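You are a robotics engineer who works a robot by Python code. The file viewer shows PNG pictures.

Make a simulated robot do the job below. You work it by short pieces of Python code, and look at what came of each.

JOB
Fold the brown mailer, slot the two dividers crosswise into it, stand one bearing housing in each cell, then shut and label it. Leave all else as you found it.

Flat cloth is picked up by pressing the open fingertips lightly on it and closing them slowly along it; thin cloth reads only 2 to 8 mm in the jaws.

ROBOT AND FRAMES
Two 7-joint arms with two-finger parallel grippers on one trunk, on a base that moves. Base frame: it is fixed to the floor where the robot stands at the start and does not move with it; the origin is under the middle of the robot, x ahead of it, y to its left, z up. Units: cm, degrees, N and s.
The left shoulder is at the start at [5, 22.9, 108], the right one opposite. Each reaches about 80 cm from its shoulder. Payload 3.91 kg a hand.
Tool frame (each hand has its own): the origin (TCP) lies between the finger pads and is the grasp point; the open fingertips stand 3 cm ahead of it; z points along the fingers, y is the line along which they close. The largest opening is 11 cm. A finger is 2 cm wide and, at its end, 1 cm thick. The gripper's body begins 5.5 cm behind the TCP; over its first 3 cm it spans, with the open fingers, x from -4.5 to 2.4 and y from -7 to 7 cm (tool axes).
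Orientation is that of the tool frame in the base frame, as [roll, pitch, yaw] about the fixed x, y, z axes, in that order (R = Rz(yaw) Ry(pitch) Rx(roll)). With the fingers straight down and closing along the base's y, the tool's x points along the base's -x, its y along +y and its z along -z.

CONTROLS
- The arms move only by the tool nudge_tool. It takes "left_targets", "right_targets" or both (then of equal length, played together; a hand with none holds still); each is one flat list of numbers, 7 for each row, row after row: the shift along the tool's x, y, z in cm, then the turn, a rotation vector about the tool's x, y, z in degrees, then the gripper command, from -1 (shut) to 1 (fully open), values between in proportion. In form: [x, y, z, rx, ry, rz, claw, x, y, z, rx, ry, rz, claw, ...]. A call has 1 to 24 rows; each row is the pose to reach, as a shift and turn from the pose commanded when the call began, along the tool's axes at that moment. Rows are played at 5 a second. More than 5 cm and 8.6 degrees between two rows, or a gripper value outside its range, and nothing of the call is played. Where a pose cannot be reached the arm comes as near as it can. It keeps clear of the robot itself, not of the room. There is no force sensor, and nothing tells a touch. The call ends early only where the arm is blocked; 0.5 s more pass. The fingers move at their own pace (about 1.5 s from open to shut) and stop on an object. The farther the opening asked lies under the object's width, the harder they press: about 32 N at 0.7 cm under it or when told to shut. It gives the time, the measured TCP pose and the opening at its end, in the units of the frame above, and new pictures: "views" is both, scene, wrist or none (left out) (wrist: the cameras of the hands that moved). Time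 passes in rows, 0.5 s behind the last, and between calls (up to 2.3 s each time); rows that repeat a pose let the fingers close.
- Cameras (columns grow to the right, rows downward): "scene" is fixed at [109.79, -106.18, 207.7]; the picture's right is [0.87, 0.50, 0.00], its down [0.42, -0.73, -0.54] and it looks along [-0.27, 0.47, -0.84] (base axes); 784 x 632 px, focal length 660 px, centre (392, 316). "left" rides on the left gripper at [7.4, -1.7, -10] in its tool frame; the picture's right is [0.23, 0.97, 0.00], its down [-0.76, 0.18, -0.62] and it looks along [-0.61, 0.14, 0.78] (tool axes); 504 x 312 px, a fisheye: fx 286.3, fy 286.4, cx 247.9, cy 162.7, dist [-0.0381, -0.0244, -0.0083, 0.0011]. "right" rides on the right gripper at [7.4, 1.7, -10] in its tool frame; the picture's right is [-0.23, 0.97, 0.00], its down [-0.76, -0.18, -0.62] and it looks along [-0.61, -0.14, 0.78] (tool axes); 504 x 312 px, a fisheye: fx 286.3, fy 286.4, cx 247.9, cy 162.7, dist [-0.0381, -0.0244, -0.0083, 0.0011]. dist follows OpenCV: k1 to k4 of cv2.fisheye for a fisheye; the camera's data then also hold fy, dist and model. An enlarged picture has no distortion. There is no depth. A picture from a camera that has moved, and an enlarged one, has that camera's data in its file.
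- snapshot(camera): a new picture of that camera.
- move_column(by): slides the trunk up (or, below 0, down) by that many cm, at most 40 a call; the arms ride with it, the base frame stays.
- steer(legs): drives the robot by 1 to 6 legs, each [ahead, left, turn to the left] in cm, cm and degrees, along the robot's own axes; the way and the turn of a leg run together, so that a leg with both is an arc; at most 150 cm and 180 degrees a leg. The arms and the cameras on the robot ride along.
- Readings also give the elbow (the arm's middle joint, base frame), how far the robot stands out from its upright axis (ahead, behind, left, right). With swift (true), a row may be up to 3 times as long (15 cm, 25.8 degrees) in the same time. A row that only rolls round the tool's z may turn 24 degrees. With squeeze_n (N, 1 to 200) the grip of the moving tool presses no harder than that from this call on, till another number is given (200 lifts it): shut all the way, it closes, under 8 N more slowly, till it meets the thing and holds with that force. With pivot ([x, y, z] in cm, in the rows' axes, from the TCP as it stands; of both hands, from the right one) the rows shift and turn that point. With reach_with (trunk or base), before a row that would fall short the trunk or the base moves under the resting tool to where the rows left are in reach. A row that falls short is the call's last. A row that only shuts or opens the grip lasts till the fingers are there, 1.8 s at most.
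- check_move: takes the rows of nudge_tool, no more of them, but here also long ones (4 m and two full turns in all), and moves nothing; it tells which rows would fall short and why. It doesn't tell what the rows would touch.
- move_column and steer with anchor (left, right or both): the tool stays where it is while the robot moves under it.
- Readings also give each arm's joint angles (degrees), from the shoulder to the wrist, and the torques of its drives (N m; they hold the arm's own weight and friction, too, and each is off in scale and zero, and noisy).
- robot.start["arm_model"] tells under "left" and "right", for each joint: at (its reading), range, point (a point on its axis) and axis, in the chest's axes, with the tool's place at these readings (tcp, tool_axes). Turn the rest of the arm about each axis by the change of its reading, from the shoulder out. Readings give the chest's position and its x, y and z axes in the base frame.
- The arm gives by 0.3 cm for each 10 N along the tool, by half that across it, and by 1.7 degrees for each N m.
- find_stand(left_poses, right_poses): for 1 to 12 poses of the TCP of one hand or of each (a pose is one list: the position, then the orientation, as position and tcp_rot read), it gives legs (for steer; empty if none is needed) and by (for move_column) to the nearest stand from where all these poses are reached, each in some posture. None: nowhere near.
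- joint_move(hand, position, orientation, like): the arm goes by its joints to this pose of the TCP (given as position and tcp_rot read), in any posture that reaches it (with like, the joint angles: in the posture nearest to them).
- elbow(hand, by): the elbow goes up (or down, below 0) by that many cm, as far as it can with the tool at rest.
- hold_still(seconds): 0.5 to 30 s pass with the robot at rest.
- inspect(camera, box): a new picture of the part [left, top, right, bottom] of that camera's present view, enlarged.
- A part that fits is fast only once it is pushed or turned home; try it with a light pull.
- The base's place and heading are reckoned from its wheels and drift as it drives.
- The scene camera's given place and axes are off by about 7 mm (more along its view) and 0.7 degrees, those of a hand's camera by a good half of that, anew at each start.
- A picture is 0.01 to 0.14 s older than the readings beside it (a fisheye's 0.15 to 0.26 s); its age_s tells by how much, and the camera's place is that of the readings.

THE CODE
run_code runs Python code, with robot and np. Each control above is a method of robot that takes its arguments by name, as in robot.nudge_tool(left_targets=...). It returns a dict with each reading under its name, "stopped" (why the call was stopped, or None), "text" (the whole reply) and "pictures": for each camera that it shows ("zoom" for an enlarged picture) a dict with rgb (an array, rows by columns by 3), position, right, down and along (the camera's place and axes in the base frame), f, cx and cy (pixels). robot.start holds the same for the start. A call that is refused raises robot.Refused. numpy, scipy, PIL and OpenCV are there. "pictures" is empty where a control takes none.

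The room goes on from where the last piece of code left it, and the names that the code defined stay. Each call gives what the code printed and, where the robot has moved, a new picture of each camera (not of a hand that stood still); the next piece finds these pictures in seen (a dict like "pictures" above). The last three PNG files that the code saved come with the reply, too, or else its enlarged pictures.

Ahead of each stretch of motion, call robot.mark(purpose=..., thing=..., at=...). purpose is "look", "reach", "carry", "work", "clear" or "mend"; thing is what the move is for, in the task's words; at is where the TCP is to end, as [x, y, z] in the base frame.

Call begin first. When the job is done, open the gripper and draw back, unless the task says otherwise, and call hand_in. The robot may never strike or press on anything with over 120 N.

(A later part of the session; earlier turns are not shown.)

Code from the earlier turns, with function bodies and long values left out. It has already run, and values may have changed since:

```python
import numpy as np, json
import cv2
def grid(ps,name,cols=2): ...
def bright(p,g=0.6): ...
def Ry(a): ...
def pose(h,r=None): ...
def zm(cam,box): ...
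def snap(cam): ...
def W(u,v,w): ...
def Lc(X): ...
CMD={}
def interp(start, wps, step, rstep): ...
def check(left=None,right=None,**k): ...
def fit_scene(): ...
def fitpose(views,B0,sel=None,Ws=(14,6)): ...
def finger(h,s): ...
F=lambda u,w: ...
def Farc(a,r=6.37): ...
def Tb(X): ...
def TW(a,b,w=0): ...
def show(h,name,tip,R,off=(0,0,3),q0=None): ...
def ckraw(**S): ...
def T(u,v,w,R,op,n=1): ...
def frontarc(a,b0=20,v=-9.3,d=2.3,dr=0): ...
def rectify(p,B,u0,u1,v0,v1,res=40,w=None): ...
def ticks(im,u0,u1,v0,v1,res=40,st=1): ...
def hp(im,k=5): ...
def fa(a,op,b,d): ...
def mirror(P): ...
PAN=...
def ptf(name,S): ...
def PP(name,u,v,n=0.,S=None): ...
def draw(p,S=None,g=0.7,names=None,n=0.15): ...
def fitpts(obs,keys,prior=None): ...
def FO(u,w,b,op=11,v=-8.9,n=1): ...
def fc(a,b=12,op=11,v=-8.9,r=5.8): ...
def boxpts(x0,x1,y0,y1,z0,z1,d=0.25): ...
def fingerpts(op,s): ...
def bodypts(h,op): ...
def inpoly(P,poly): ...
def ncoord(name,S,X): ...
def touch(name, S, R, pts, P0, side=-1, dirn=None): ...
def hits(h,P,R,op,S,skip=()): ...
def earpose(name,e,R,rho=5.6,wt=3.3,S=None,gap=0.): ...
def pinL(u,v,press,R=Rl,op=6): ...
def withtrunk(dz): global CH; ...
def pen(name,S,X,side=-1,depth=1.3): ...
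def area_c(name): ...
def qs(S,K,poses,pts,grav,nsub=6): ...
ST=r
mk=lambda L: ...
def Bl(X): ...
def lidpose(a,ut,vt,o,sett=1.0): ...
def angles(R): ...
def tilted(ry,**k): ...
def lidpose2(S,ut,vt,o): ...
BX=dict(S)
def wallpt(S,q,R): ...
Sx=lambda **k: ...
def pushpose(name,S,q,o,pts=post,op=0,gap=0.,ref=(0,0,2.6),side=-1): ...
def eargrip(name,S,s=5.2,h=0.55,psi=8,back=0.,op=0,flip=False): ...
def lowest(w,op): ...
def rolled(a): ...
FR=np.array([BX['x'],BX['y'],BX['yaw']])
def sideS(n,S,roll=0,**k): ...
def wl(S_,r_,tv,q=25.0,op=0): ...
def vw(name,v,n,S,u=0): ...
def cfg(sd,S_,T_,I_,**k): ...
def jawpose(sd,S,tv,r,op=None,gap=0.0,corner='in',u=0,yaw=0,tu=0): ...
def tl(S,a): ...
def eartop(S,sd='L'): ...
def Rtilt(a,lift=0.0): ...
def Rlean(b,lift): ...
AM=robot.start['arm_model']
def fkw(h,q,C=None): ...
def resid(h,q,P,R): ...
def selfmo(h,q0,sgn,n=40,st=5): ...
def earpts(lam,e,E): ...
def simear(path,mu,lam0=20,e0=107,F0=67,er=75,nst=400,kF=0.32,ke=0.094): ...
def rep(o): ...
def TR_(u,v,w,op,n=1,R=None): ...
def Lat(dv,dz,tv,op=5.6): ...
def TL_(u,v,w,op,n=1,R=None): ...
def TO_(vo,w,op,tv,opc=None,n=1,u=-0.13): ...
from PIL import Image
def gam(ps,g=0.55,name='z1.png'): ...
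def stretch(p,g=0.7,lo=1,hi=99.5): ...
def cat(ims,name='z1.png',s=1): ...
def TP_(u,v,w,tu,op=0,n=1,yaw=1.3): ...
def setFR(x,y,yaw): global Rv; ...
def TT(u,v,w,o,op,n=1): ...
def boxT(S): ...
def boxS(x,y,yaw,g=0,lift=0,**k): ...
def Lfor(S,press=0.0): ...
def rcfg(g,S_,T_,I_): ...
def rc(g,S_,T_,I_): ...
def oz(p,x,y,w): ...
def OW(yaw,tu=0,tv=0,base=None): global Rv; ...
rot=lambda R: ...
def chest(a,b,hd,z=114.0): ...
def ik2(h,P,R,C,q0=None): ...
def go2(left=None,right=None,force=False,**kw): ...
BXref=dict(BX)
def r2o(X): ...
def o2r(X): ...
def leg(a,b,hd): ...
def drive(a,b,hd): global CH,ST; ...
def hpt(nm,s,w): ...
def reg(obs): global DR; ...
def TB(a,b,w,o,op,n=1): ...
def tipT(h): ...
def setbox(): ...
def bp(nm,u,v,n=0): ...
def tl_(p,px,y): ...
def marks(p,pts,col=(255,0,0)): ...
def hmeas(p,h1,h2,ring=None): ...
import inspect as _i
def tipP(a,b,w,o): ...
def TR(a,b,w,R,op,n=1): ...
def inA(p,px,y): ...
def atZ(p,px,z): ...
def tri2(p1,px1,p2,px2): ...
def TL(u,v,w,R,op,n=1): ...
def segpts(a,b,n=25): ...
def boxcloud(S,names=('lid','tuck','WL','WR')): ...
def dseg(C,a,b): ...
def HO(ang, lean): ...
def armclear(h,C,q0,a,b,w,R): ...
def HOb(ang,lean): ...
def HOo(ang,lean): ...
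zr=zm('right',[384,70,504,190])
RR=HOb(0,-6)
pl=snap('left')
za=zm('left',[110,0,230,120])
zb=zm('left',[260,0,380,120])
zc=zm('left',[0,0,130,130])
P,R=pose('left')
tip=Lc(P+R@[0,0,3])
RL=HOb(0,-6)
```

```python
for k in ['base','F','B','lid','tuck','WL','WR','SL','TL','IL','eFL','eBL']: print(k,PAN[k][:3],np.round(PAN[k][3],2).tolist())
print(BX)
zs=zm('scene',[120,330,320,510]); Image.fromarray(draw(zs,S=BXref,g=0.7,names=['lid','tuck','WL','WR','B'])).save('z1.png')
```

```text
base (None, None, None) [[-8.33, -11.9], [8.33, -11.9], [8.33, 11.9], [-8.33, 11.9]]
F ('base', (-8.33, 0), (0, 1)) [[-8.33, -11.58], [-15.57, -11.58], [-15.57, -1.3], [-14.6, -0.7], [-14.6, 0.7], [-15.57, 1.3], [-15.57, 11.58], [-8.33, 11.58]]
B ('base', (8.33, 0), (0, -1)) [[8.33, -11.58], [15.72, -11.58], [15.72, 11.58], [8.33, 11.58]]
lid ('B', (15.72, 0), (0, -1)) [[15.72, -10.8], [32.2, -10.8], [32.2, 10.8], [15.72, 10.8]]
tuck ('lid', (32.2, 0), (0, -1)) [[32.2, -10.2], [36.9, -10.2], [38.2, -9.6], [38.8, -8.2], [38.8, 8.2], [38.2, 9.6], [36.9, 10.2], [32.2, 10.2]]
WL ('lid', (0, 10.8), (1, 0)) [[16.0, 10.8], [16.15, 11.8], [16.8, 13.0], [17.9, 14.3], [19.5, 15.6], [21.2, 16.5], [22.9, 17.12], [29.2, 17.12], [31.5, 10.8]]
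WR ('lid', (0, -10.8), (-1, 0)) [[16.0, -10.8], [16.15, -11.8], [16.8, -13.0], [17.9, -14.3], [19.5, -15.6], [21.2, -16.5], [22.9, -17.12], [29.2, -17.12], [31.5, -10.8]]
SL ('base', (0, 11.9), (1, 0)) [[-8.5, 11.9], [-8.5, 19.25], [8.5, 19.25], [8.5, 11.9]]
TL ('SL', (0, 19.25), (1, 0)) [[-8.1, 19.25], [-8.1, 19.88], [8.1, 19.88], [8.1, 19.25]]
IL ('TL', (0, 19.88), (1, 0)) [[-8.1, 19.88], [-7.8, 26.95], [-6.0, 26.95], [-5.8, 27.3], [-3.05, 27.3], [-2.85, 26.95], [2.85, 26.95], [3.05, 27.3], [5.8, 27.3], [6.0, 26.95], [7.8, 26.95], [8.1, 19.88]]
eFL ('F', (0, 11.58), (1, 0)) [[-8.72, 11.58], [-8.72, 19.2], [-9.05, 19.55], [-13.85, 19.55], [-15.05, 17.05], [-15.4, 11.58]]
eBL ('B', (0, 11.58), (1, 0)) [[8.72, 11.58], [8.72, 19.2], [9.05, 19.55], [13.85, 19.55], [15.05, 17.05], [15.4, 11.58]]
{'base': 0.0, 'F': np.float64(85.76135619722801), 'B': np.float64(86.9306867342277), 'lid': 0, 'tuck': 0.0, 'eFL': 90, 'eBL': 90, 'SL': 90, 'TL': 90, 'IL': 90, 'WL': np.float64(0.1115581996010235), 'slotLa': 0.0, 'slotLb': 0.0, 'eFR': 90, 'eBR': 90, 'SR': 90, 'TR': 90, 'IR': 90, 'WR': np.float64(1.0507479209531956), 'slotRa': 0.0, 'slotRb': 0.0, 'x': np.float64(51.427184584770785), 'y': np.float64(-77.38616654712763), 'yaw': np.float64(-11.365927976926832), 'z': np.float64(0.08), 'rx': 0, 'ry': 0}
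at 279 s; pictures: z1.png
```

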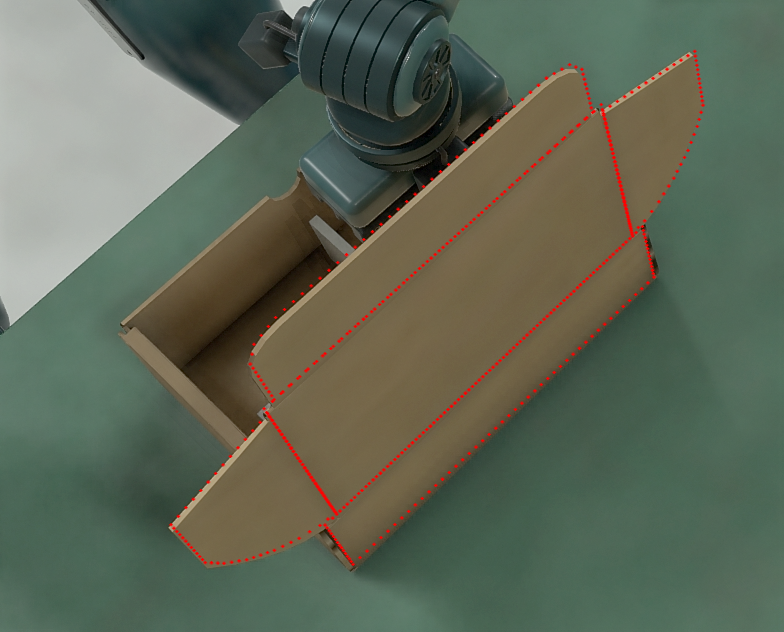

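```python
def lidS(e,**k): return Sx(lid=180-BX['B']-e,**k)
def wingpose(sd,e,phi,op,d0=4.0,r0=12.0,lam=20,back=0,n=0,rows_=1):
    sg=1 if sd=='L' else -1; S=lidS(e,**{'W'+sd:phi}); Rw,tw=ptf('W'+sd,S); l=np.radians(lam)
    z=np.array([-np.cos(l),-sg*np.sin(l),0]); x=np.array([np.sin(l),-sg*np.cos(l),0]); R=Rw@np.c_[x,np.cross(z,x),z]
    tip=Rw@np.array([15.72+r0,sg*(10.8+d0),n])+tw
    return (tip-R[:,2]*(3+back),R,op,rows_)
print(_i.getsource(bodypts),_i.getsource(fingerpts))
print(AM['left']['range'],AM['right']['range'])
E0=BX['B']
E0=180-BX['B']-0  # lid in line with the back wall
print('E0',E0)
for h,sd,q0 in (('left','L',[85,20,-90,80,-90,85,-40]),('right','R',[85,20,-90,80,-90,85,-40])):
    q=np.array(q0,float)
    for e,phi in [(E0,0),(E0,35),(E0,70),(E0-2,100),(75,100),(62,100),(50,100),(45,100)]:
        P,R,_,_=wingpose(sd,e,phi,0); q,er,pts=ik2(h,P,R,ST,q)
        print(h,round(e),phi,np.round(q).astype(int),round(er,2),'tip',np.round(Lc(P+3*R[:,2]),1),'wrist',np.round(Lc(pts[5])),'elbow',np.round(Lc(pts[3])),hits(h,P,R,0.3,lidS(e,**{'W'+sd:phi}),skip=('W'+sd,)))
```

```text
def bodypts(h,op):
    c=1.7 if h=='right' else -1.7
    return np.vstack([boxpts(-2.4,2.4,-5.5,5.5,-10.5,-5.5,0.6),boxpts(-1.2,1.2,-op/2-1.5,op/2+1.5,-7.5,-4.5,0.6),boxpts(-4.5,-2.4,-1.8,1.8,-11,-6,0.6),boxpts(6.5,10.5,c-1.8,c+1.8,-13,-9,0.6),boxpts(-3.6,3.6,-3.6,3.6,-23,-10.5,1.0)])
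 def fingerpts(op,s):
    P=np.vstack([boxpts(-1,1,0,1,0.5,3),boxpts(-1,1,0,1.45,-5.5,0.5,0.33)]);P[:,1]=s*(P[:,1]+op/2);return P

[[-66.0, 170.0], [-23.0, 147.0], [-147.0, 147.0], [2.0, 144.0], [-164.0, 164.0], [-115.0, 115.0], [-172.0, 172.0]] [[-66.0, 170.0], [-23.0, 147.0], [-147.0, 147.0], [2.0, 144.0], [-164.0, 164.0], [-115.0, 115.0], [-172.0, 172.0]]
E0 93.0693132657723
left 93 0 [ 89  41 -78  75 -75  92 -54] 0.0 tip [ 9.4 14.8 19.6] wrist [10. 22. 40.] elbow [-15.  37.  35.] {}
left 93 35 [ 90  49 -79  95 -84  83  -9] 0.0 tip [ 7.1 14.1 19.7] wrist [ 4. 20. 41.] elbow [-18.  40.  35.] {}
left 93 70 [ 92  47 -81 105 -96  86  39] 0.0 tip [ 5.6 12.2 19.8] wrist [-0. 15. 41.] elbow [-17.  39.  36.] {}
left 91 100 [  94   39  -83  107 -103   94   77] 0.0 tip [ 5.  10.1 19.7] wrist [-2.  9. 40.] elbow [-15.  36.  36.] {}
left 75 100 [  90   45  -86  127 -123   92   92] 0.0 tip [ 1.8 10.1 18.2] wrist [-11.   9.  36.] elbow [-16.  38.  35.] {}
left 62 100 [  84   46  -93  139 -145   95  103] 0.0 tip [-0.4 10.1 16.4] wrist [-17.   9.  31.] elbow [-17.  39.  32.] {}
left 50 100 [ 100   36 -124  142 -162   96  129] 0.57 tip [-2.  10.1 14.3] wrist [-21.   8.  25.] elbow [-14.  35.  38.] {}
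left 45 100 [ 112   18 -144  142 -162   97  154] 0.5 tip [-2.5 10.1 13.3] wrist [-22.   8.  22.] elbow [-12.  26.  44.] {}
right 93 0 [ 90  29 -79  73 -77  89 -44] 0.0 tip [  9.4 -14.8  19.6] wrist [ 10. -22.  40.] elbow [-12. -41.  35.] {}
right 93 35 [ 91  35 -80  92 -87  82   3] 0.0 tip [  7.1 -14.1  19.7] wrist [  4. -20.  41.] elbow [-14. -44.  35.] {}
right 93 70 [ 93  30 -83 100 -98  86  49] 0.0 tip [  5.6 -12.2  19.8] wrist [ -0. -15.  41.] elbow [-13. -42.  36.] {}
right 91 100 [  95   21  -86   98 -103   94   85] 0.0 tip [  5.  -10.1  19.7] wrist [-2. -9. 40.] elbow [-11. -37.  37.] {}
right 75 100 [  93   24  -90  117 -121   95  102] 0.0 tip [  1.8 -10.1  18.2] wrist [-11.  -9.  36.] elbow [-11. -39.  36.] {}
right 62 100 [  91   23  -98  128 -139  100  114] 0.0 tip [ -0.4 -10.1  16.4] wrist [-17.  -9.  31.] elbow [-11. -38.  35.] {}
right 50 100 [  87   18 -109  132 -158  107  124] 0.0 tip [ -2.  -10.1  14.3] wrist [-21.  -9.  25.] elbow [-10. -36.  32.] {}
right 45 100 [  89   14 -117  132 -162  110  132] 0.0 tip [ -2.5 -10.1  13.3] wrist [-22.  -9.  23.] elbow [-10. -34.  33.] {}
at 279 s; pictures: none, as the robot has not moved
```

```python
E0=180-BX['B']
def tuckpose(e,phi,op,d0=3.9,dep=1.8,back=0,n=0,tilt=0,rows_=1):
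    S=lidS(e,tuck=phi); Rw,tw=ptf('tuck',S)
    z=np.array([0,1.,0]); x=np.array([-1.,0,0]); R=Rw@np.c_[x,np.cross(z,x),z]@Ry(tilt)
    tip=Rw@np.array([32.2+d0,-10.2+dep,n])+tw
    return (tip-R[:,2]*(3+back),R,op,rows_)
for h,sd,q0 in (('left','L',[85,20,-90,80,-90,85,-40]),('right','R',[85,20,-90,80,-90,85,-40])):
    q=np.array(q0,float)
    for e,phi in [(E0,0),(E0,50),(E0-2,100),(70,100),(58,100),(50,100)]:
        P,R,_,_=wingpose(sd,e,phi,0,lam=8); q,er,pts=ik2(h,P,R,ST,q)
        print(h,round(e),phi,np.round(q).astype(int),round(er,2),'tip',np.round(Lc(P+3*R[:,2]),1),'wrist',np.round(Lc(pts[5])),'elbow',np.round(Lc(pts[3])),hits(h,P,R,0.3,lidS(e,**{'W'+sd:phi}),skip=('W'+sd,)))
for q0 in ([85,40,-90,80,-90,-60,60],[85,40,-90,80,0,-90,60],[60,40,-60,80,-20,90,100]):
  q=np.array(q0,float); print(q0)
  for e,phi in [(50,0),(48,35),(45,70),(40,100),(25,100),(17,100)]:
    P,R,_,_=tuckpose(e,phi,0); q,er,pts=ik2('right',P,R,ST,q)
    print(round(e),phi,np.round(q).astype(int),round(er,2),'tip',np.round(Lc(P+3*R[:,2]),1),'wrist',np.round(Lc(pts[5])),'elbow',np.round(Lc(pts[3])),hits('right',P,R,0.3,lidS(e,tuck=phi,WR=90,WL=90),skip=('tuck',)), 'tuck tip',np.round(Lc(PP('tuck',38.8,0,-0.15,lidS(e,tuck=phi))),2))
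```

```text
left 93 0 [ 94  37 -83  75 -81  97 -50] 0.0 tip [ 9.4 14.8 19.6] wrist [11. 18. 41.] elbow [-14.  35.  36.] {}
left 93 50 [ 95  41 -85  91 -85  93  10] 0.0 tip [ 6.3 13.4 19.8] wrist [ 5. 15. 42.] elbow [-15.  37.  37.] {}
left 91 100 [ 97  36 -87  96 -90  94  70] 0.0 tip [ 5.  10.1 19.7] wrist [ 2. 10. 42.] elbow [-14.  35.  38.] {}
left 70 100 [  93   46  -89  125 -114   88   90] 0.0 tip [ 0.9 10.1 17.5] wrist [-9. 10. 37.] elbow [-17.  39.  36.] {}
left 58 100 [  89   48  -93  136 -134   89  101] 0.0 tip [-1.  10.1 15.7] wrist [-15.  10.  33.] elbow [-18.  39.  34.] {}
left 50 100 [  84   48  -99  142 -150   92  107] 0.0 tip [-2.  10.1 14.3] wrist [-18.  10.  29.] elbow [-18.  39.  32.] {}
right 93 0 [ 94  23 -84  70 -82  95 -42] 0.0 tip [  9.4 -14.8  19.6] wrist [ 11. -18.  41.] elbow [-11. -38.  37.] {}
right 93 50 [ 96  26 -86  85 -85  91  19] 0.0 tip [  6.3 -13.4  19.8] wrist [  5. -15.  42.] elbow [-12. -40.  38.] {}
right 91 100 [ 98  20 -89  87 -89  93  77] 0.0 tip [  5.  -10.1  19.7] wrist [  2. -10.  42.] elbow [-11. -37.  39.] {}
right 70 100 [  97   26  -92  116 -112   90  100] 0.0 tip [  0.9 -10.1  17.5] wrist [ -9. -10.  37.] elbow [-12. -40.  38.] {}
right 58 100 [  94   25  -98  126 -129   93  113] 0.0 tip [ -1.  -10.1  15.7] wrist [-15. -10.  33.] elbow [-11. -39.  36.] {}
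right 50 100 [  92   23 -104  131 -142   97  120] 0.0 tip [ -2.  -10.1  14.3] wrist [-18. -10.  29.] elbow [-11. -38.  35.] {}
[85, 40, -90, 80, -90, -60, 60]
50 0 [ 114   44 -145  112 -128  -50  170] 0.38 tip [-4.4 -8.4 23.2] wrist [ -5. -30.  23.] elbow [-18. -49.  42.] {} tuck tip [-5.99 -0.   25.39]
48 35 [ 106   49 -138  113 -137  -46  135] 0.0 tip [-6.1 -8.4 20.7] wrist [ -6. -30.  21.] elbow [-19. -50.  39.] {} tuck tip [-8.7   0.   21.49]
45 70 [  95   51 -130  111 -145  -43   99] 0.0 tip [-6.5 -8.4 17.6] wrist [ -6. -30.  18.] elbow [-20. -51.  35.] {} tuck tip [-8.97  0.   16.61]
40 100 [  84   51 -121  107 -152  -43   68] 0.0 tip [-5.8 -8.4 14.8] wrist [ -6. -30.  15.] elbow [-20. -51.  31.] {'fWR': np.float64(-0.1)} tuck tip [-7.33 -0.   12.56]
25 100 [  75   51 -118  104 -155  -43   50] 0.0 tip [-7.2 -8.4 10.8] wrist [ -7. -30.  11.] elbow [-20. -51.  28.] {'fWR': np.float64(-0.1)} tuck tip [-8.06 -0.    8.24]
17 100 [  71   50 -116  101 -157  -44   41] 0.0 tip [-7.5 -8.4  8.6] wrist [ -8. -30.   9.] elbow [-20. -51.  27.] {'fSR': np.float64(3.5), 'fTR': np.float64(0.2), 'fIR': np.float64(2.9)} tuck tip [-7.99 -0.    5.9 ]
[85, 40, -90, 80, 0, -90, 60]
50 0 [ 114   44 -145  112 -128  -50  170] 0.38 tip [-4.4 -8.4 23.2] wrist [ -5. -30.  23.] elbow [-18. -49.  42.] {} tuck tip [-5.99 -0.   25.39]
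48 35 [ 106   49 -138  113 -137  -46  135] 0.0 tip [-6.1 -8.4 20.7] wrist [ -6. -30.  21.] elbow [-19. -50.  39.] {} tuck tip [-8.7   0.   21.49]
45 70 [  95   51 -130  111 -145  -43   99] 0.0 tip [-6.5 -8.4 17.6] wrist [ -6. -30.  18.] elbow [-20. -51.  35.] {} tuck tip [-8.97  0.   16.61]
40 100 [  84   51 -121  107 -152  -43   68] 0.0 tip [-5.8 -8.4 14.8] wrist [ -6. -30.  15.] elbow [-20. -51.  31.] {'fWR': np.float64(-0.1)} tuck tip [-7.33 -0.   12.56]
25 100 [  75   51 -118  104 -155  -43   50] 0.0 tip [-7.2 -8.4 10.8] wrist [ -7. -30.  11.] elbow [-20. -51.  28.] {'fWR': np.float64(-0.1)} tuck tip [-8.06 -0.    8.24]
17 100 [  71   50 -116  101 -157  -44   41] 0.0 tip [-7.5 -8.4  8.6] wrist [ -8. -30.   9.] elbow [-20. -51.  27.] {'fSR': np.float64(3.5), 'fTR': np.float64(0.2), 'fIR': np.float64(2.9)} tuck tip [-7.99 -0.    5.9 ]
[60, 40, -60, 80, -20, 90, 100]
50 0 [ 38  50 -46 111 -40  45  65] 0.0 tip [-4.4 -8.4 23.2] wrist [ -4. -30.  23.] elbow [-26. -51.  19.] {} tuck tip [-5.99 -0.   25.39]
48 35 [ 27  47 -38 113 -47  48  30] 0.0 tip [-6.1 -8.4 20.7] wrist [ -6. -30.  21.] elbow [-29. -50.  16.] {} tuck tip [-8.7   0.   21.49]
45 70 [ 20  41 -32 111 -54  53  -9] 0.0 tip [-6.5 -8.4 17.6] wrist [ -6. -30.  18.] elbow [-31. -47.  12.] {} tuck tip [-8.97  0.   16.61]
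40 100 [ 15  35 -27 107 -59  59 -46] 0.0 tip [-5.8 -8.4 14.8] wrist [ -6. -30.  15.] elbow [-32. -45.  10.] {'fWR': np.float64(-0.1)} tuck tip [-7.33 -0.   12.56]
25 100 [ 10  32 -25 104 -61  62 -67] 0.0 tip [-7.2 -8.4 10.8] wrist [ -7. -30.  11.] elbow [-34. -44.   9.] {'fWR': np.float64(-0.1)} tuck tip [-8.06 -0.    8.24]
17 100 [  8  30 -24 101 -61  64 -78] 0.0 tip [-7.5 -8.4  8.6] wrist [ -8. -30.   9.] elbow [-35. -43.   8.] {'fSR': np.float64(3.5), 'fTR': np.float64(0.2), 'fIR': np.float64(2.9)} tuck tip [-7.99 -0.    5.9 ]
at 279 s; pictures: none, as the robot has not moved
```

```python
from scipy.spatial import cKDTree
from matplotlib.path import Path as MPath
def panelcloud(S,names):
    out=[]
    for k in names:
        R,t=ptf(k,S);P=np.array(PAN[k][3]);lo,hi=P.min(0),P.max(0)
        G=np.array(np.meshgrid(np.arange(lo[0],hi[0],0.5),np.arange(lo[1],hi[1],0.5))).reshape(2,-1).T
        ins=np.array([cv2.pointPolygonTest(P.astype(np.float32),(float(x),float(y)),False)>=0 for x,y in G])
        E=np.vstack([np.linspace(a,b,max(2,int(np.linalg.norm(b-a)/0.4)),endpoint=False) for a,b in zip(P,np.roll(P,-1,0))])
        G=np.vstack([G[ins],E]); out.append(np.c_[G,np.zeros(len(G))]@R.T+t)
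    return np.vstack(out)
def handcloud(h,P,R,op,body=True,fing=True):
    L=[]
    if fing: L+=[fingerpts(op,1),fingerpts(op,-1)]
    if body: L+=[bodypts(h,op),boxpts(-2.4,2.4,-7,7,-8.5,-5.5,0.8)]
    return np.vstack(L)@R.T+P
def pathclear(h,wps,S,names=('lid','tuck','WL','WR','F','SL','SR','IL','IR','B'),start=None):
    T=cKDTree(panelcloud(S,names)); seq=interp(start or CMD[h],wps,4.5,8.2)
    return [(round(float(T.query(handcloud(h,P,R,max(op,0.3),body=False))[0].min()),1),round(float(T.query(handcloud(h,P,R,max(op,0.3),fing=False))[0].min()),1)) for P,R,op in seq]
Lw1=[TL(-3.35,5.48,2.35,RL,5.7),TL(-3.1,5.5,9.5,RL,5.7,3),TT(-3.5,9,15,(15,-3,0),5)]
Lw2=[TT(-2,14,21,(50,0,-4),4),TT(3.5,16,25.5,(80,0,-7),3),wingpose('L',E0,0,3,lam=8,back=5.5,rows_=2)]
print(pathclear('left',Lw1+Lw2,BX)); check(left=Lw1+Lw2); print(angles(Lw2[-1][1]))
```

```text
Traceback (most recent call last):
  File "code211", line 2, in <module>
    from matplotlib.path import Path as MPath
ModuleNotFoundError: No module named 'matplotlib'
at 279 s; pictures: none, as the robot has not moved
```

```python
from scipy.spatial import cKDTree
def panelcloud(S,names):
    out=[]
    for k in names:
        R,t=ptf(k,S);P=np.array(PAN[k][3]);lo,hi=P.min(0),P.max(0)
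        G=np.array(np.meshgrid(np.arange(lo[0],hi[0],0.5),np.arange(lo[1],hi[1],0.5))).reshape(2,-1).T
        ins=np.array([cv2.pointPolygonTest(P.astype(np.float32),(float(x),float(y)),False)>=0 for x,y in G])
        E=np.vstack([np.linspace(a,b,max(2,int(np.linalg.norm(b-a)/0.4)),endpoint=False) for a,b in zip(P,np.roll(P,-1,0))])
        G=np.vstack([G[ins],E]); out.append(np.c_[G,np.zeros(len(G))]@R.T+t)
    return np.vstack(out)
def handcloud(h,P,R,op,body=True,fing=True):
    L=[]
    if fing: L+=[fingerpts(op,1),fingerpts(op,-1)]
    if body: L+=[bodypts(h,op),boxpts(-2.4,2.4,-7,7,-8.5,-5.5,0.8)]
    return np.vstack(L)@R.T+P
def pathclear(h,wps,S,names=('lid','tuck','WL','WR','F','SL','SR','IL','IR','B'),start=None):
    T=cKDTree(panelcloud(S,names)); seq=interp(start or CMD[h],wps,4.5,8.2)
    return [(round(float(T.query(handcloud(h,P,R,max(op,0.3),body=False))[0].min()),1),round(float(T.query(handcloud(h,P,R,max(op,0.3),fing=False))[0].min()),1)) for P,R,op in seq]
Lw1=[TL(-3.35,5.48,2.35,RL,5.7),TL(-3.1,5.5,9.5,RL,5.7,3),TT(-3.5,9,15,(15,-3,0),5)]
Lw2=[TT(-2,14,21,(50,0,-4),4),TT(3.5,16,25.5,(80,0,-7),3),wingpose('L',E0,0,3,lam=8,back=5.5,rows_=2)]
print(pathclear('left',Lw1+Lw2,BX)); check(left=Lw1+Lw2); print(angles(Lw2[-1][1]))
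```

```text
[(1.5, 2.6), (1.5, 4.7), (1.9, 6.7), (2.6, 6.7), (4.6, 7.2), (7.4, 7.8), (8.6, 7.6), (9.5, 6.8), (9.0, 6.1), (8.6, 5.5), (8.3, 5.3), (7.2, 4.9), (6.0, 4.4), (5.2, 4.5), (5.1, 5.8), (3.2, 6.0), (3.3, 6.0)]
17 rows: every row is in reach
[90.4 -3.  -8. ]
at 279 s; pictures: scene
```

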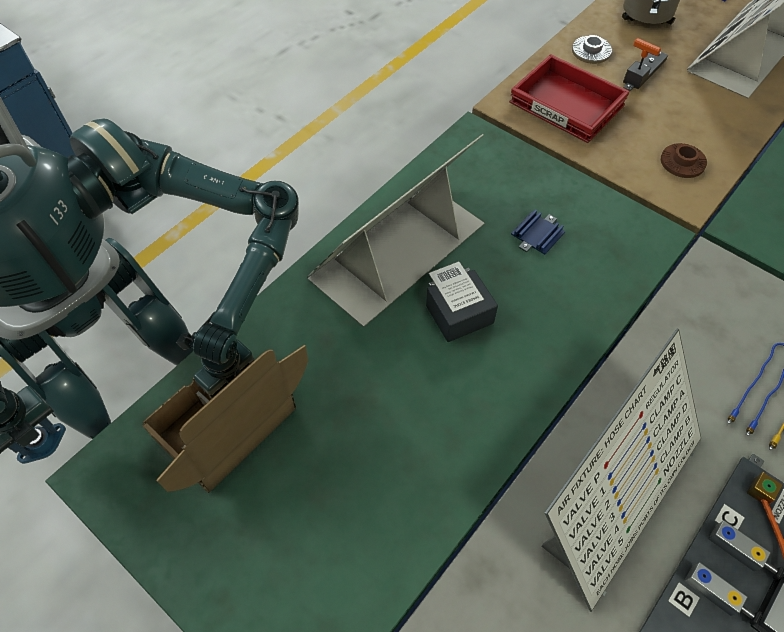

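```python
robot.mark(purpose='clear',thing='bearing housing',at=[float(x) for x in Lw1[-1][0]])
r=go2(left=Lw1)
robot.mark(purpose='carry',thing='bearing housing',at=[float(x) for x in TL(-3.3,-5.7,2.1,RR,0)[0]])
r=go2(left=Lw2,right=[TL(-12,-20,13.5,RR,0,4),TL(-5,-8,11.5,RR,0,4),TL(-3.3,-5.7,10,RR,0,3)])
pr=snap('right'); za=zm('right',[110,0,230,120]); zb=zm('right',[260,0,380,120]); grid([bright(za,0.6),bright(zb,0.6),draw(pr,g=0.6,names=['base','F','B','SL','SR']),draw(snap('left'),g=0.6,names=['lid','WL','SL','tuck'])],'z1.png',2)
```

```text
left t 281.1 tip [-3.64  8.78 15.07] err [-0.14 -0.22  0.07] rot err [-0.07 -0.02  0.05] w 4.99 q [ 90.  40. -85. 109. -86.  96. -95.] tq [15.38, 0.52, 3.33, 0.85, 0.03, 0.16, 0.15]
left t 283.8 tip [ 9.61 15.61 25.04] err [-0.04  0.04  0.01] rot err [-0.01  0.2  -0.19] w 2.97 q [ 98.  36. -81.  71. -80. 103. -52.] tq [19.09, -0.13, 3.2, 0.99, 0.05, 0.01, 0.17]
right t 283.8 tip [-3.51 -5.63  9.88] err [-0.21  0.07 -0.12] rot err [0.1  0.   0.26] w 4.47 q [  83.   16.  -87.   93.  -91.   93. -104.] tq [15.55, 0.16, 9.02, 0.65, 0.17, -0.16, -0.08]
at 284 s; pictures: scene, right, left, z1.png
```

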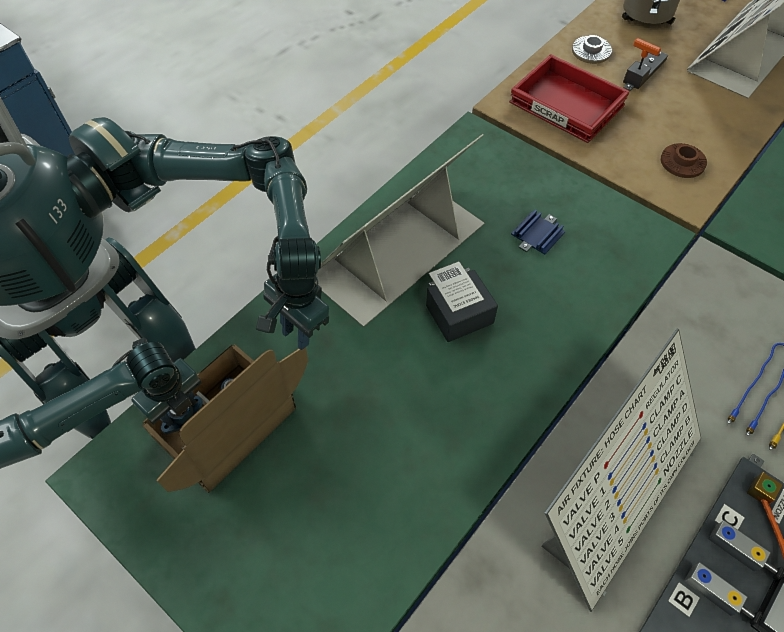

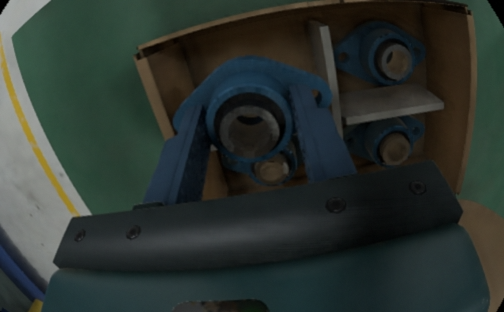

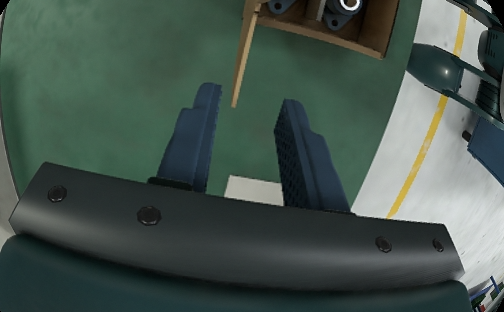

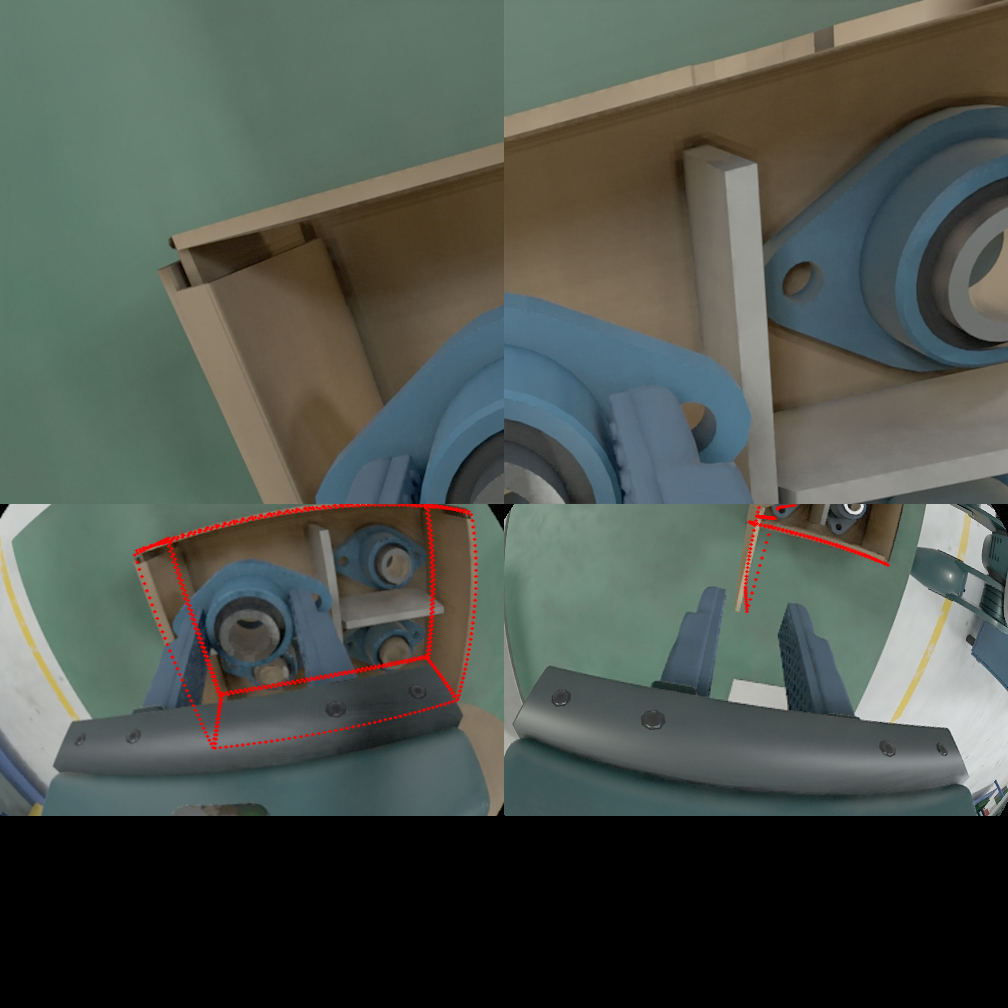

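```python
for px in [(726-504,170),(757-504,164),(748-504,490)]: print('A',px,np.round(Lc(oz(zb,*px,5.35)),2))
for px in [(785-504,491),(1008-504,450)]: print('B front top',px,np.round(Lc(oz(zb,*px,5.35)),2))
for px in [(0,135),(504,3),(693-504,86),(834-504,46)]: print('F inner top',px,np.round(Lc(oz(zb,*px,7.24)),2))
for px in [(176,249),(212,284),(290,500),(160,269)]: print('wall top',px,np.round(Lc(oz(za,*px,7.4)),2))
for px in [(320,240),(380,400)]: print('wall foot',px,np.round(Lc(oz(za,*px,0.38)),2))
P,R=pose('right'); tip=Lc(P+R@[0,0,3])
print('ends',np.round(Lc(oz(za,316,498,tip[2]-0.62)),2),np.round(Lc(oz(zb,751-504,420,tip[2]-0.62)),2),'near',np.round(Lc(oz(zb,5,305,tip[2]-0.62)),2))
print('H3 holes',np.round(Lc(oz(pr,347,57,1.48)),2),np.round(Lc(oz(pr,420,49,1.48)),2))
```

```text
A (222, 170) [-6.92 -0.3   5.35]
A (253, 164) [-6.89  0.27  5.35]
A (244, 490) [-0.27 -0.29  5.35]
B front top (281, 491) [-0.06  0.52  5.35]
B front top (504, 450) [-0.02  5.32  5.35]
F inner top (0, 135) [-8.51 -4.22  7.24]
F inner top (504, 3) [-8.51  3.7   7.24]
F inner top (189, 86) [-8.5  -1.09  7.24]
F inner top (330, 46) [-8.54  1.11  7.24]
wall top (176, 249) [ -8.45 -11.54   7.4 ]
wall top (212, 284) [ -7.75 -11.16   7.4 ]
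wall top (290, 500) [ -3.39 -11.41   7.4 ]
wall top (160, 269) [ -8.21 -11.98   7.4 ]
wall foot (320, 240) [ -7.41 -11.05   0.38]
wall foot (380, 400) [ -3.14 -10.91   0.38]
ends [ -4.   -10.07   9.26] [-3.5  -0.92  9.26] near [-6.27 -4.61  9.26]
H3 holes [-3.59  2.33  1.48] [-3.77  9.65  1.48]
at 284 s; pictures: none, as the robot has not moved
```

```python
r=go2(right=[TL(-3.35,-5.73,3.6,RR,0,4),TL(-3.35,-5.73,2.08,RR,0,2)])
Rw1=[TL(-3.45,-5.7,2.08,RR,5.7),TL(-3.2,-5.7,9.3,RR,5.7,3),TT(-3.5,-9,15,(-15,-3,0),5)]
Rw2=[TT(-2,-14,21,(-50,0,4),4),TT(3.5,-16,25.5,(-80,0,7),3),wingpose('R',E0,0,3,lam=8,back=5.5,rows_=2)]
print(pathclear('right',Rw1+Rw2,BX)); check(right=Rw1+Rw2)
```

```text
right t 285.4 tip [-3.54 -5.8   2.01] err [-0.19 -0.07 -0.07] rot err [ 0.1  -0.1   0.26] w 4.47 q [  76.   15.  -92.   90.  -98.   86. -106.] tq [15.58, -1.11, 8.53, 1.37, 0.28, -0.12, -0.09]
[(1.3, 2.2), (1.3, 4.4), (1.7, 6.7), (2.4, 6.8), (4.5, 7.3), (7.4, 7.8), (8.6, 7.6), (9.5, 6.8), (9.0, 6.1), (8.6, 5.5), (8.3, 5.3), (7.1, 4.9), (5.9, 4.4), (5.2, 4.5), (5.1, 5.8), (3.2, 6.0), (3.3, 6.0)]
17 rows: every row is in reach
at 285 s; pictures: scene, right
```

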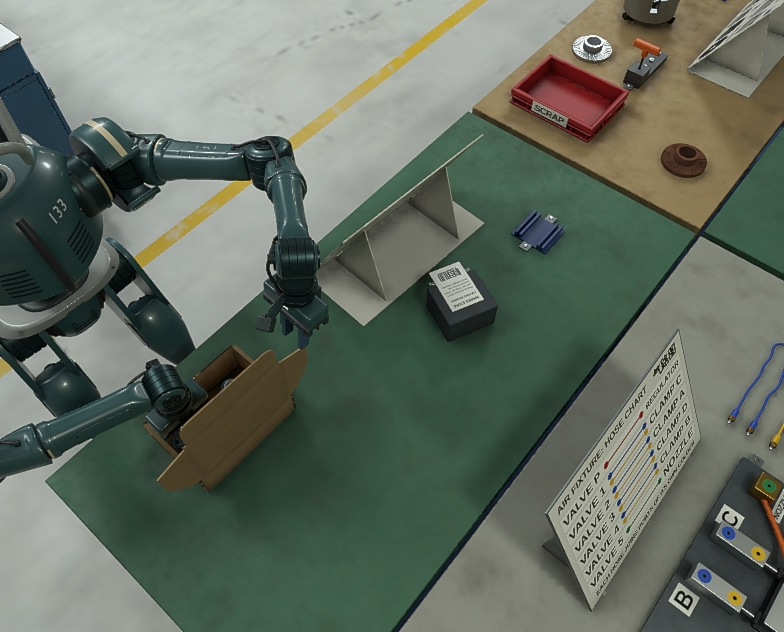

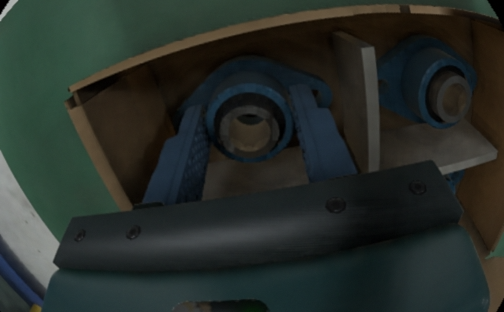

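```python
robot.mark(purpose='clear',thing='bearing housing',at=[float(x) for x in Rw1[-1][0]])
r=go2(right=Rw1); p4=snap('right'); z4=zm('right',[150,0,450,220])
robot.mark(purpose='reach',thing='lid wings of the mailer',at=[float(x) for x in wingpose('R',E0,0,3,lam=8)[0]])
r=go2(right=Rw2)
zl=zm('left',[180,0,400,160]); zr=zm('right',[104,0,324,160]); zs=zm('scene',[120,330,320,510])
grid([bright(z4,0.55),bright(zl,0.6),bright(zr,0.6)],'z1.png',2); Image.fromarray(bright(zs,0.7)).save('z2.png')
```

```text
right t 287.1 tip [-3.37 -9.15 14.78] err [ 0.12 -0.15 -0.22] rot err [-0.07 -0.19  0.09] w 5.03 q [ 88.  22. -84. 100. -88.  96. -87.] tq [13.34, -0.38, 7.16, -0.29, 0.18, -0.05, -0.14]
right t 289.7 tip [  9.5  -15.22  24.96] err [-0.16  0.34 -0.07] rot err [ 0.11 -0.1   0.08] w 3.0 q [ 98.  22. -80.  67. -80. 101. -42.] tq [16.54, 0.33, 6.59, -0.42, 0.08, -0.29, -0.07]
at 290 s; pictures: scene, right, z1.png, z2.png
```

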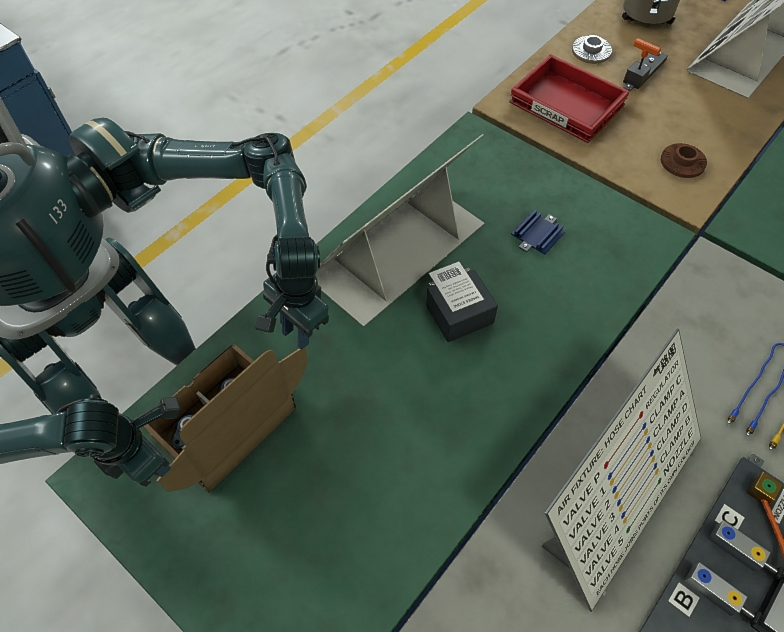

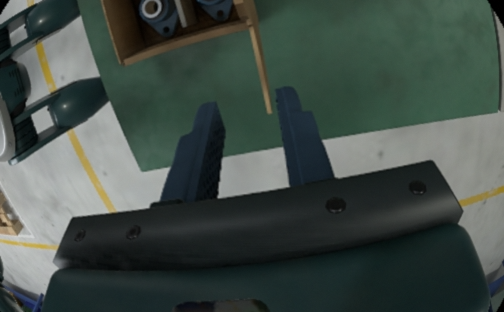

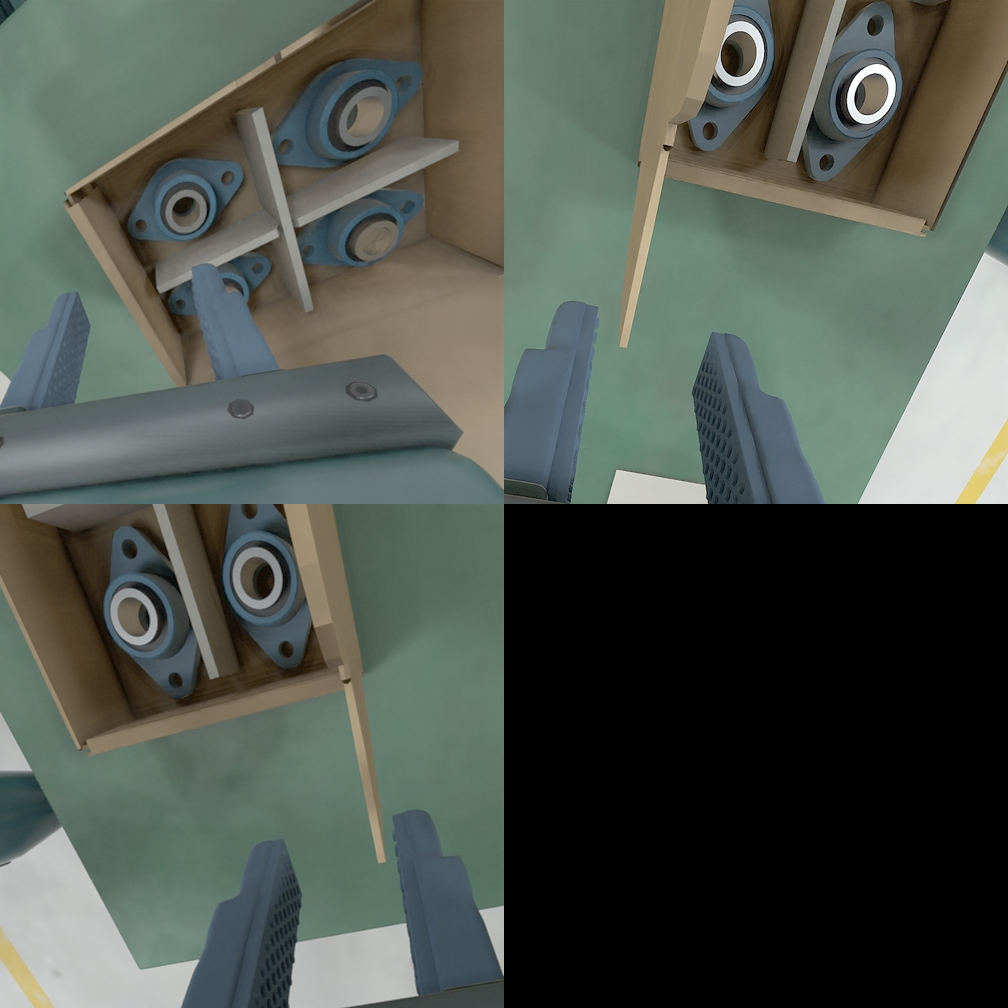

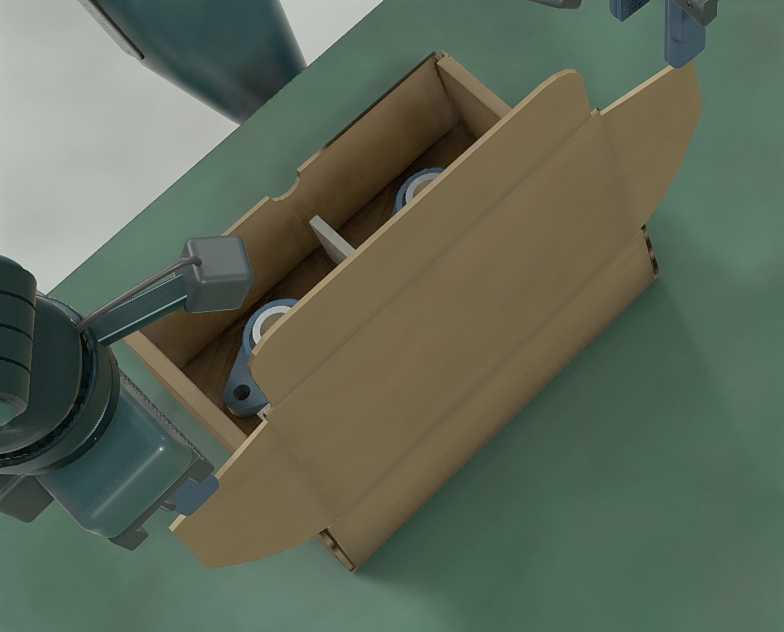

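```python
BXkeep=dict(BX)
obs=[(zl,'WL',(29.2,17.12,0),(120,347)),(zl,'WL',(31.5,10.8,0),(161,150)),(zl,'F',(-15.57,11.58,0),(427,229)),(zl,'SL',(-8.5,19.25,-0.15),(420,236)),
     (zr,'WR',(29.2,-17.12,0),(381,358)),(zr,'WR',(31.5,-10.8,0),(346,177)),(zr,'F',(-15.57,-11.58,0),(80,244)),(zr,'SR',(-8.5,-19.25,-0.15),(88,249))]
fitpts(obs,['x','y','yaw','lid','WL','WR'])
print(np.round(Lc([BX['x'],BX['y'],80]),2),BX['yaw']-FR[2])
for p,n,P,px in obs[:2]+obs[4:6]: 
    X=PP(n,*P,S=BX); print(n,np.round(Lc(X),2),np.round(Lc(oz(p,*px,X[2]-80)),2))
grid([draw(zl,g=0.6,names=['lid','WL','SL','IL','F'],n=0),draw(zr,g=0.6,names=['lid','WR','SR','IR','F'],n=0)],'z1.png',2)
```

```text
{'x': np.float64(52.04), 'y': np.float64(-77.53), 'yaw': np.float64(-10.71), 'lid': np.float64(-0.06), 'WL': np.float64(0.28), 'WR': np.float64(2.45)} res cm [-0.01  0.08  0.04  0.03 -0.07  0.18 -0.14  0.2   0.01  0.04  0.04 -0.03  0.03  0.22  0.01  0.35]
[ 0.63 -0.02  0.  ] 0.6522914027021223
WL [ 9.86 17.21 21.07] [ 9.87 17.13 21.07]
WL [10.09 10.89 23.37] [10.13 10.87 23.37]
WR [ 10.02 -17.03  21.08] [ 10.02 -16.99  21.08]
WR [ 10.34 -10.71  23.37] [ 10.3  -10.73  23.37]
at 290 s; pictures: z1.png
```

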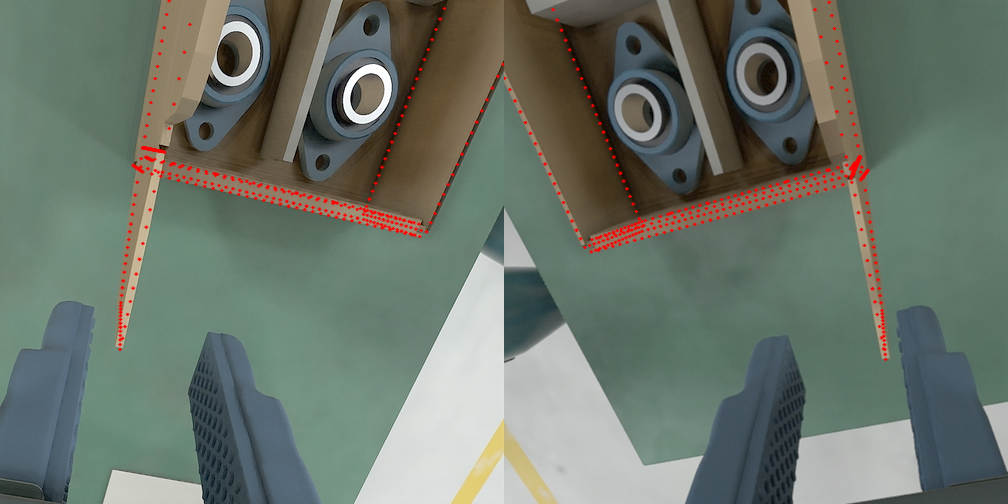

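```python
X=W(0.5,0.0,0); BX.update(x=X[0],y=X[1],yaw=FR[2]+0.4,lid=-0.3,WL=0.3,WR=2.0); setFR(BX['x'],BX['y'],BX['yaw'])
E1=180-BX['B']+0.3
def wp(sd,e,phi,op,**k): return wingpose(sd,e,phi,op,lam=8,r0=12.1,**k)
r=go2(left=[wp('L',E1,0.3,2.4,rows_=3),wp('L',E1,0.3,0)],right=[wp('R',E1,2,2.4,rows_=3),wp('R',E1,2,0)])
zl=zm('left',[180,0,400,160]); zr=zm('right',[104,0,324,160]); zs=zm('scene',[120,310,330,510])
grid([bright(zl,0.6),bright(zr,0.6)],'z1.png',2); Image.fromarray(bright(zs,0.7)).save('z2.png')
```

```text
left t 291.3 tip [ 9.35 14.91 19.7 ] err [-0.07  0.12  0.  ] rot err [-0.23 -0.01 -0.01] w 0.18 q [ 94.  36. -85.  73. -80.  96. -50.] tq [19.19, -1.1, 3.4, 1.15, 0.22, 0.28, 0.1]
right t 291.3 tip [  9.38 -14.55  19.58] err [ 0.09  0.26 -0.11] rot err [-0.26  0.11  0.15] w 0.19 q [ 93.  21. -82.  68. -83.  96. -41.] tq [16.41, 0.45, 7.04, -0.1, 0.13, -0.32, -0.12]
at 291 s; pictures: scene, right, left, z1.png, z2.png
```

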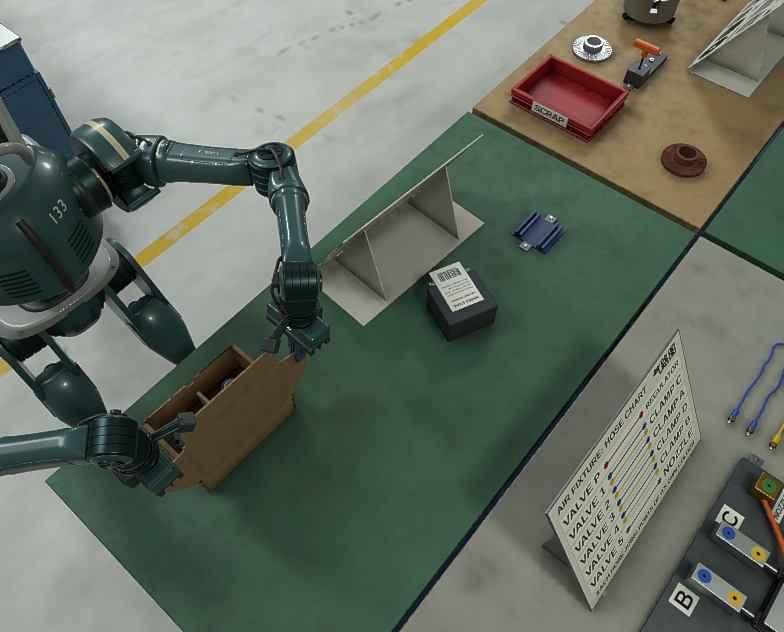

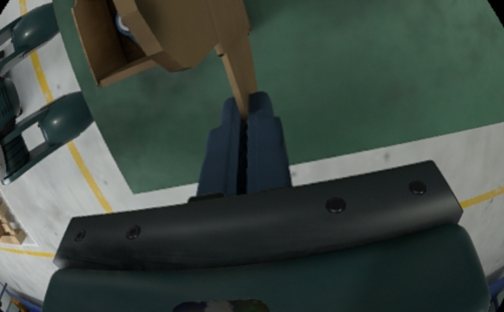

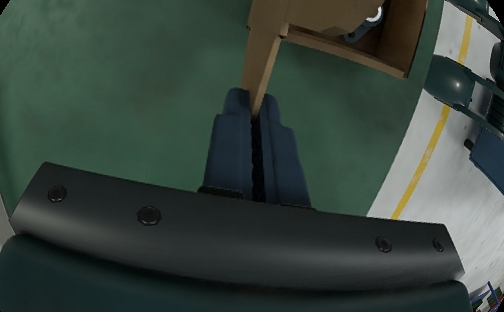

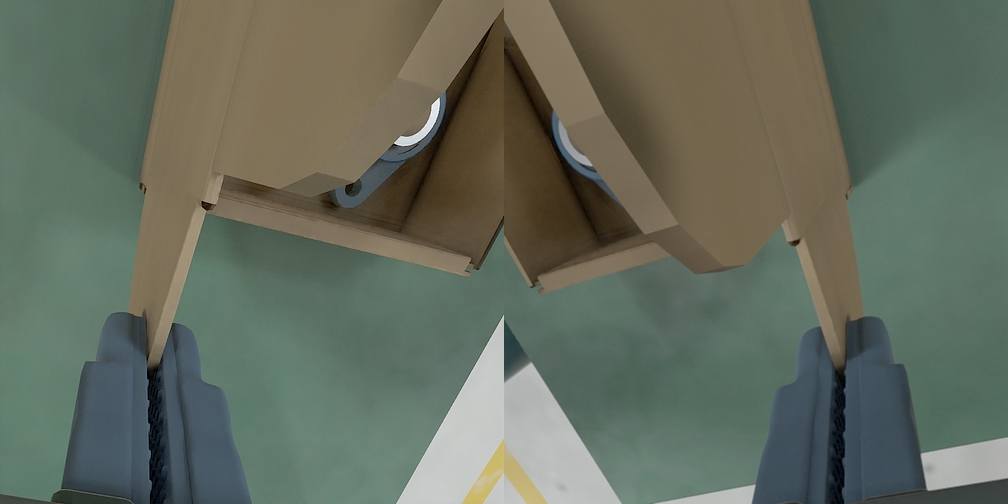

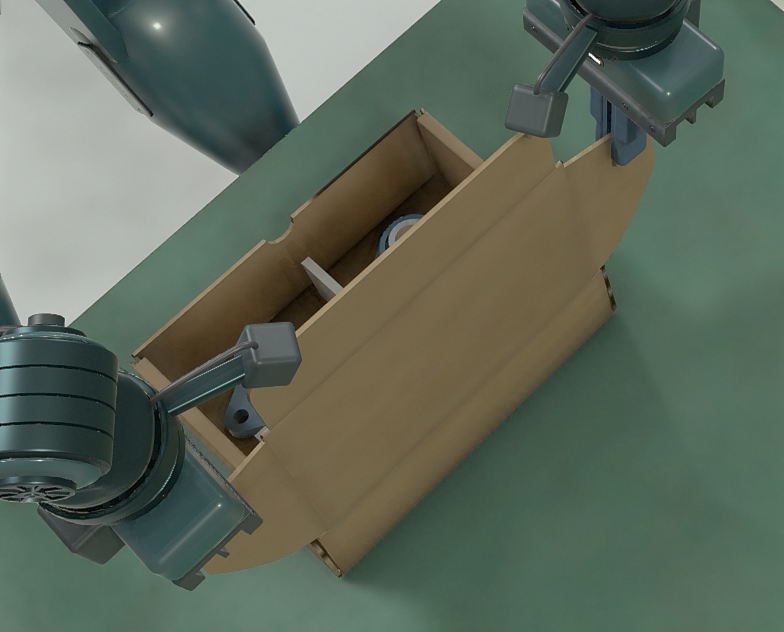

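```python
robot.mark(purpose='work',thing='lid wings of the mailer',at=[float(x) for x in wp('R',50,100,0)[0]])
seq=[(E1-0.0,p) for p in np.linspace(8,64,9)]+[(E1-1,71),(E1-2,78),(E1-3,85),(E1-5,92),(E1-8,98),(80,100),(76,100)]
r=go2(left=[wp('L',e,p,0,d0=4.05) for e,p in seq],right=[wp('R',e,p,0,d0=3.85) for e,p in seq])
zl=zm('left',[160,0,380,160]); zr=zm('right',[124,0,344,160]); zs=zm('scene',[110,310,320,510])
grid([bright(zl,0.6),bright(zr,0.6)],'z1.png',2); Image.fromarray(bright(zs,0.7)).save('z2.png')
```

```text
left t 294.9 tip [ 1.72  9.93 18.26] err [-0.21 -0.17 -0.13] rot err [ 0.11 -0.11 -0.47] w 0.18 q [ 100.   44.  -93.  117. -104.   86.   85.] tq [15.45, 3.18, 3.53, -0.74, -0.69, 1.03, 0.37]
right t 294.9 tip [  2.12 -10.09  18.44] err [-0.    0.03  0.  ] rot err [ 0.18 -0.06  0.11] w 0.19 q [  99.   24.  -92.  107. -104.   88.   92.] tq [12.6, -0.17, 6.82, -0.14, 0.05, -0.27, -0.1]
at 295 s; pictures: scene, right, left, z1.png, z2.png
```

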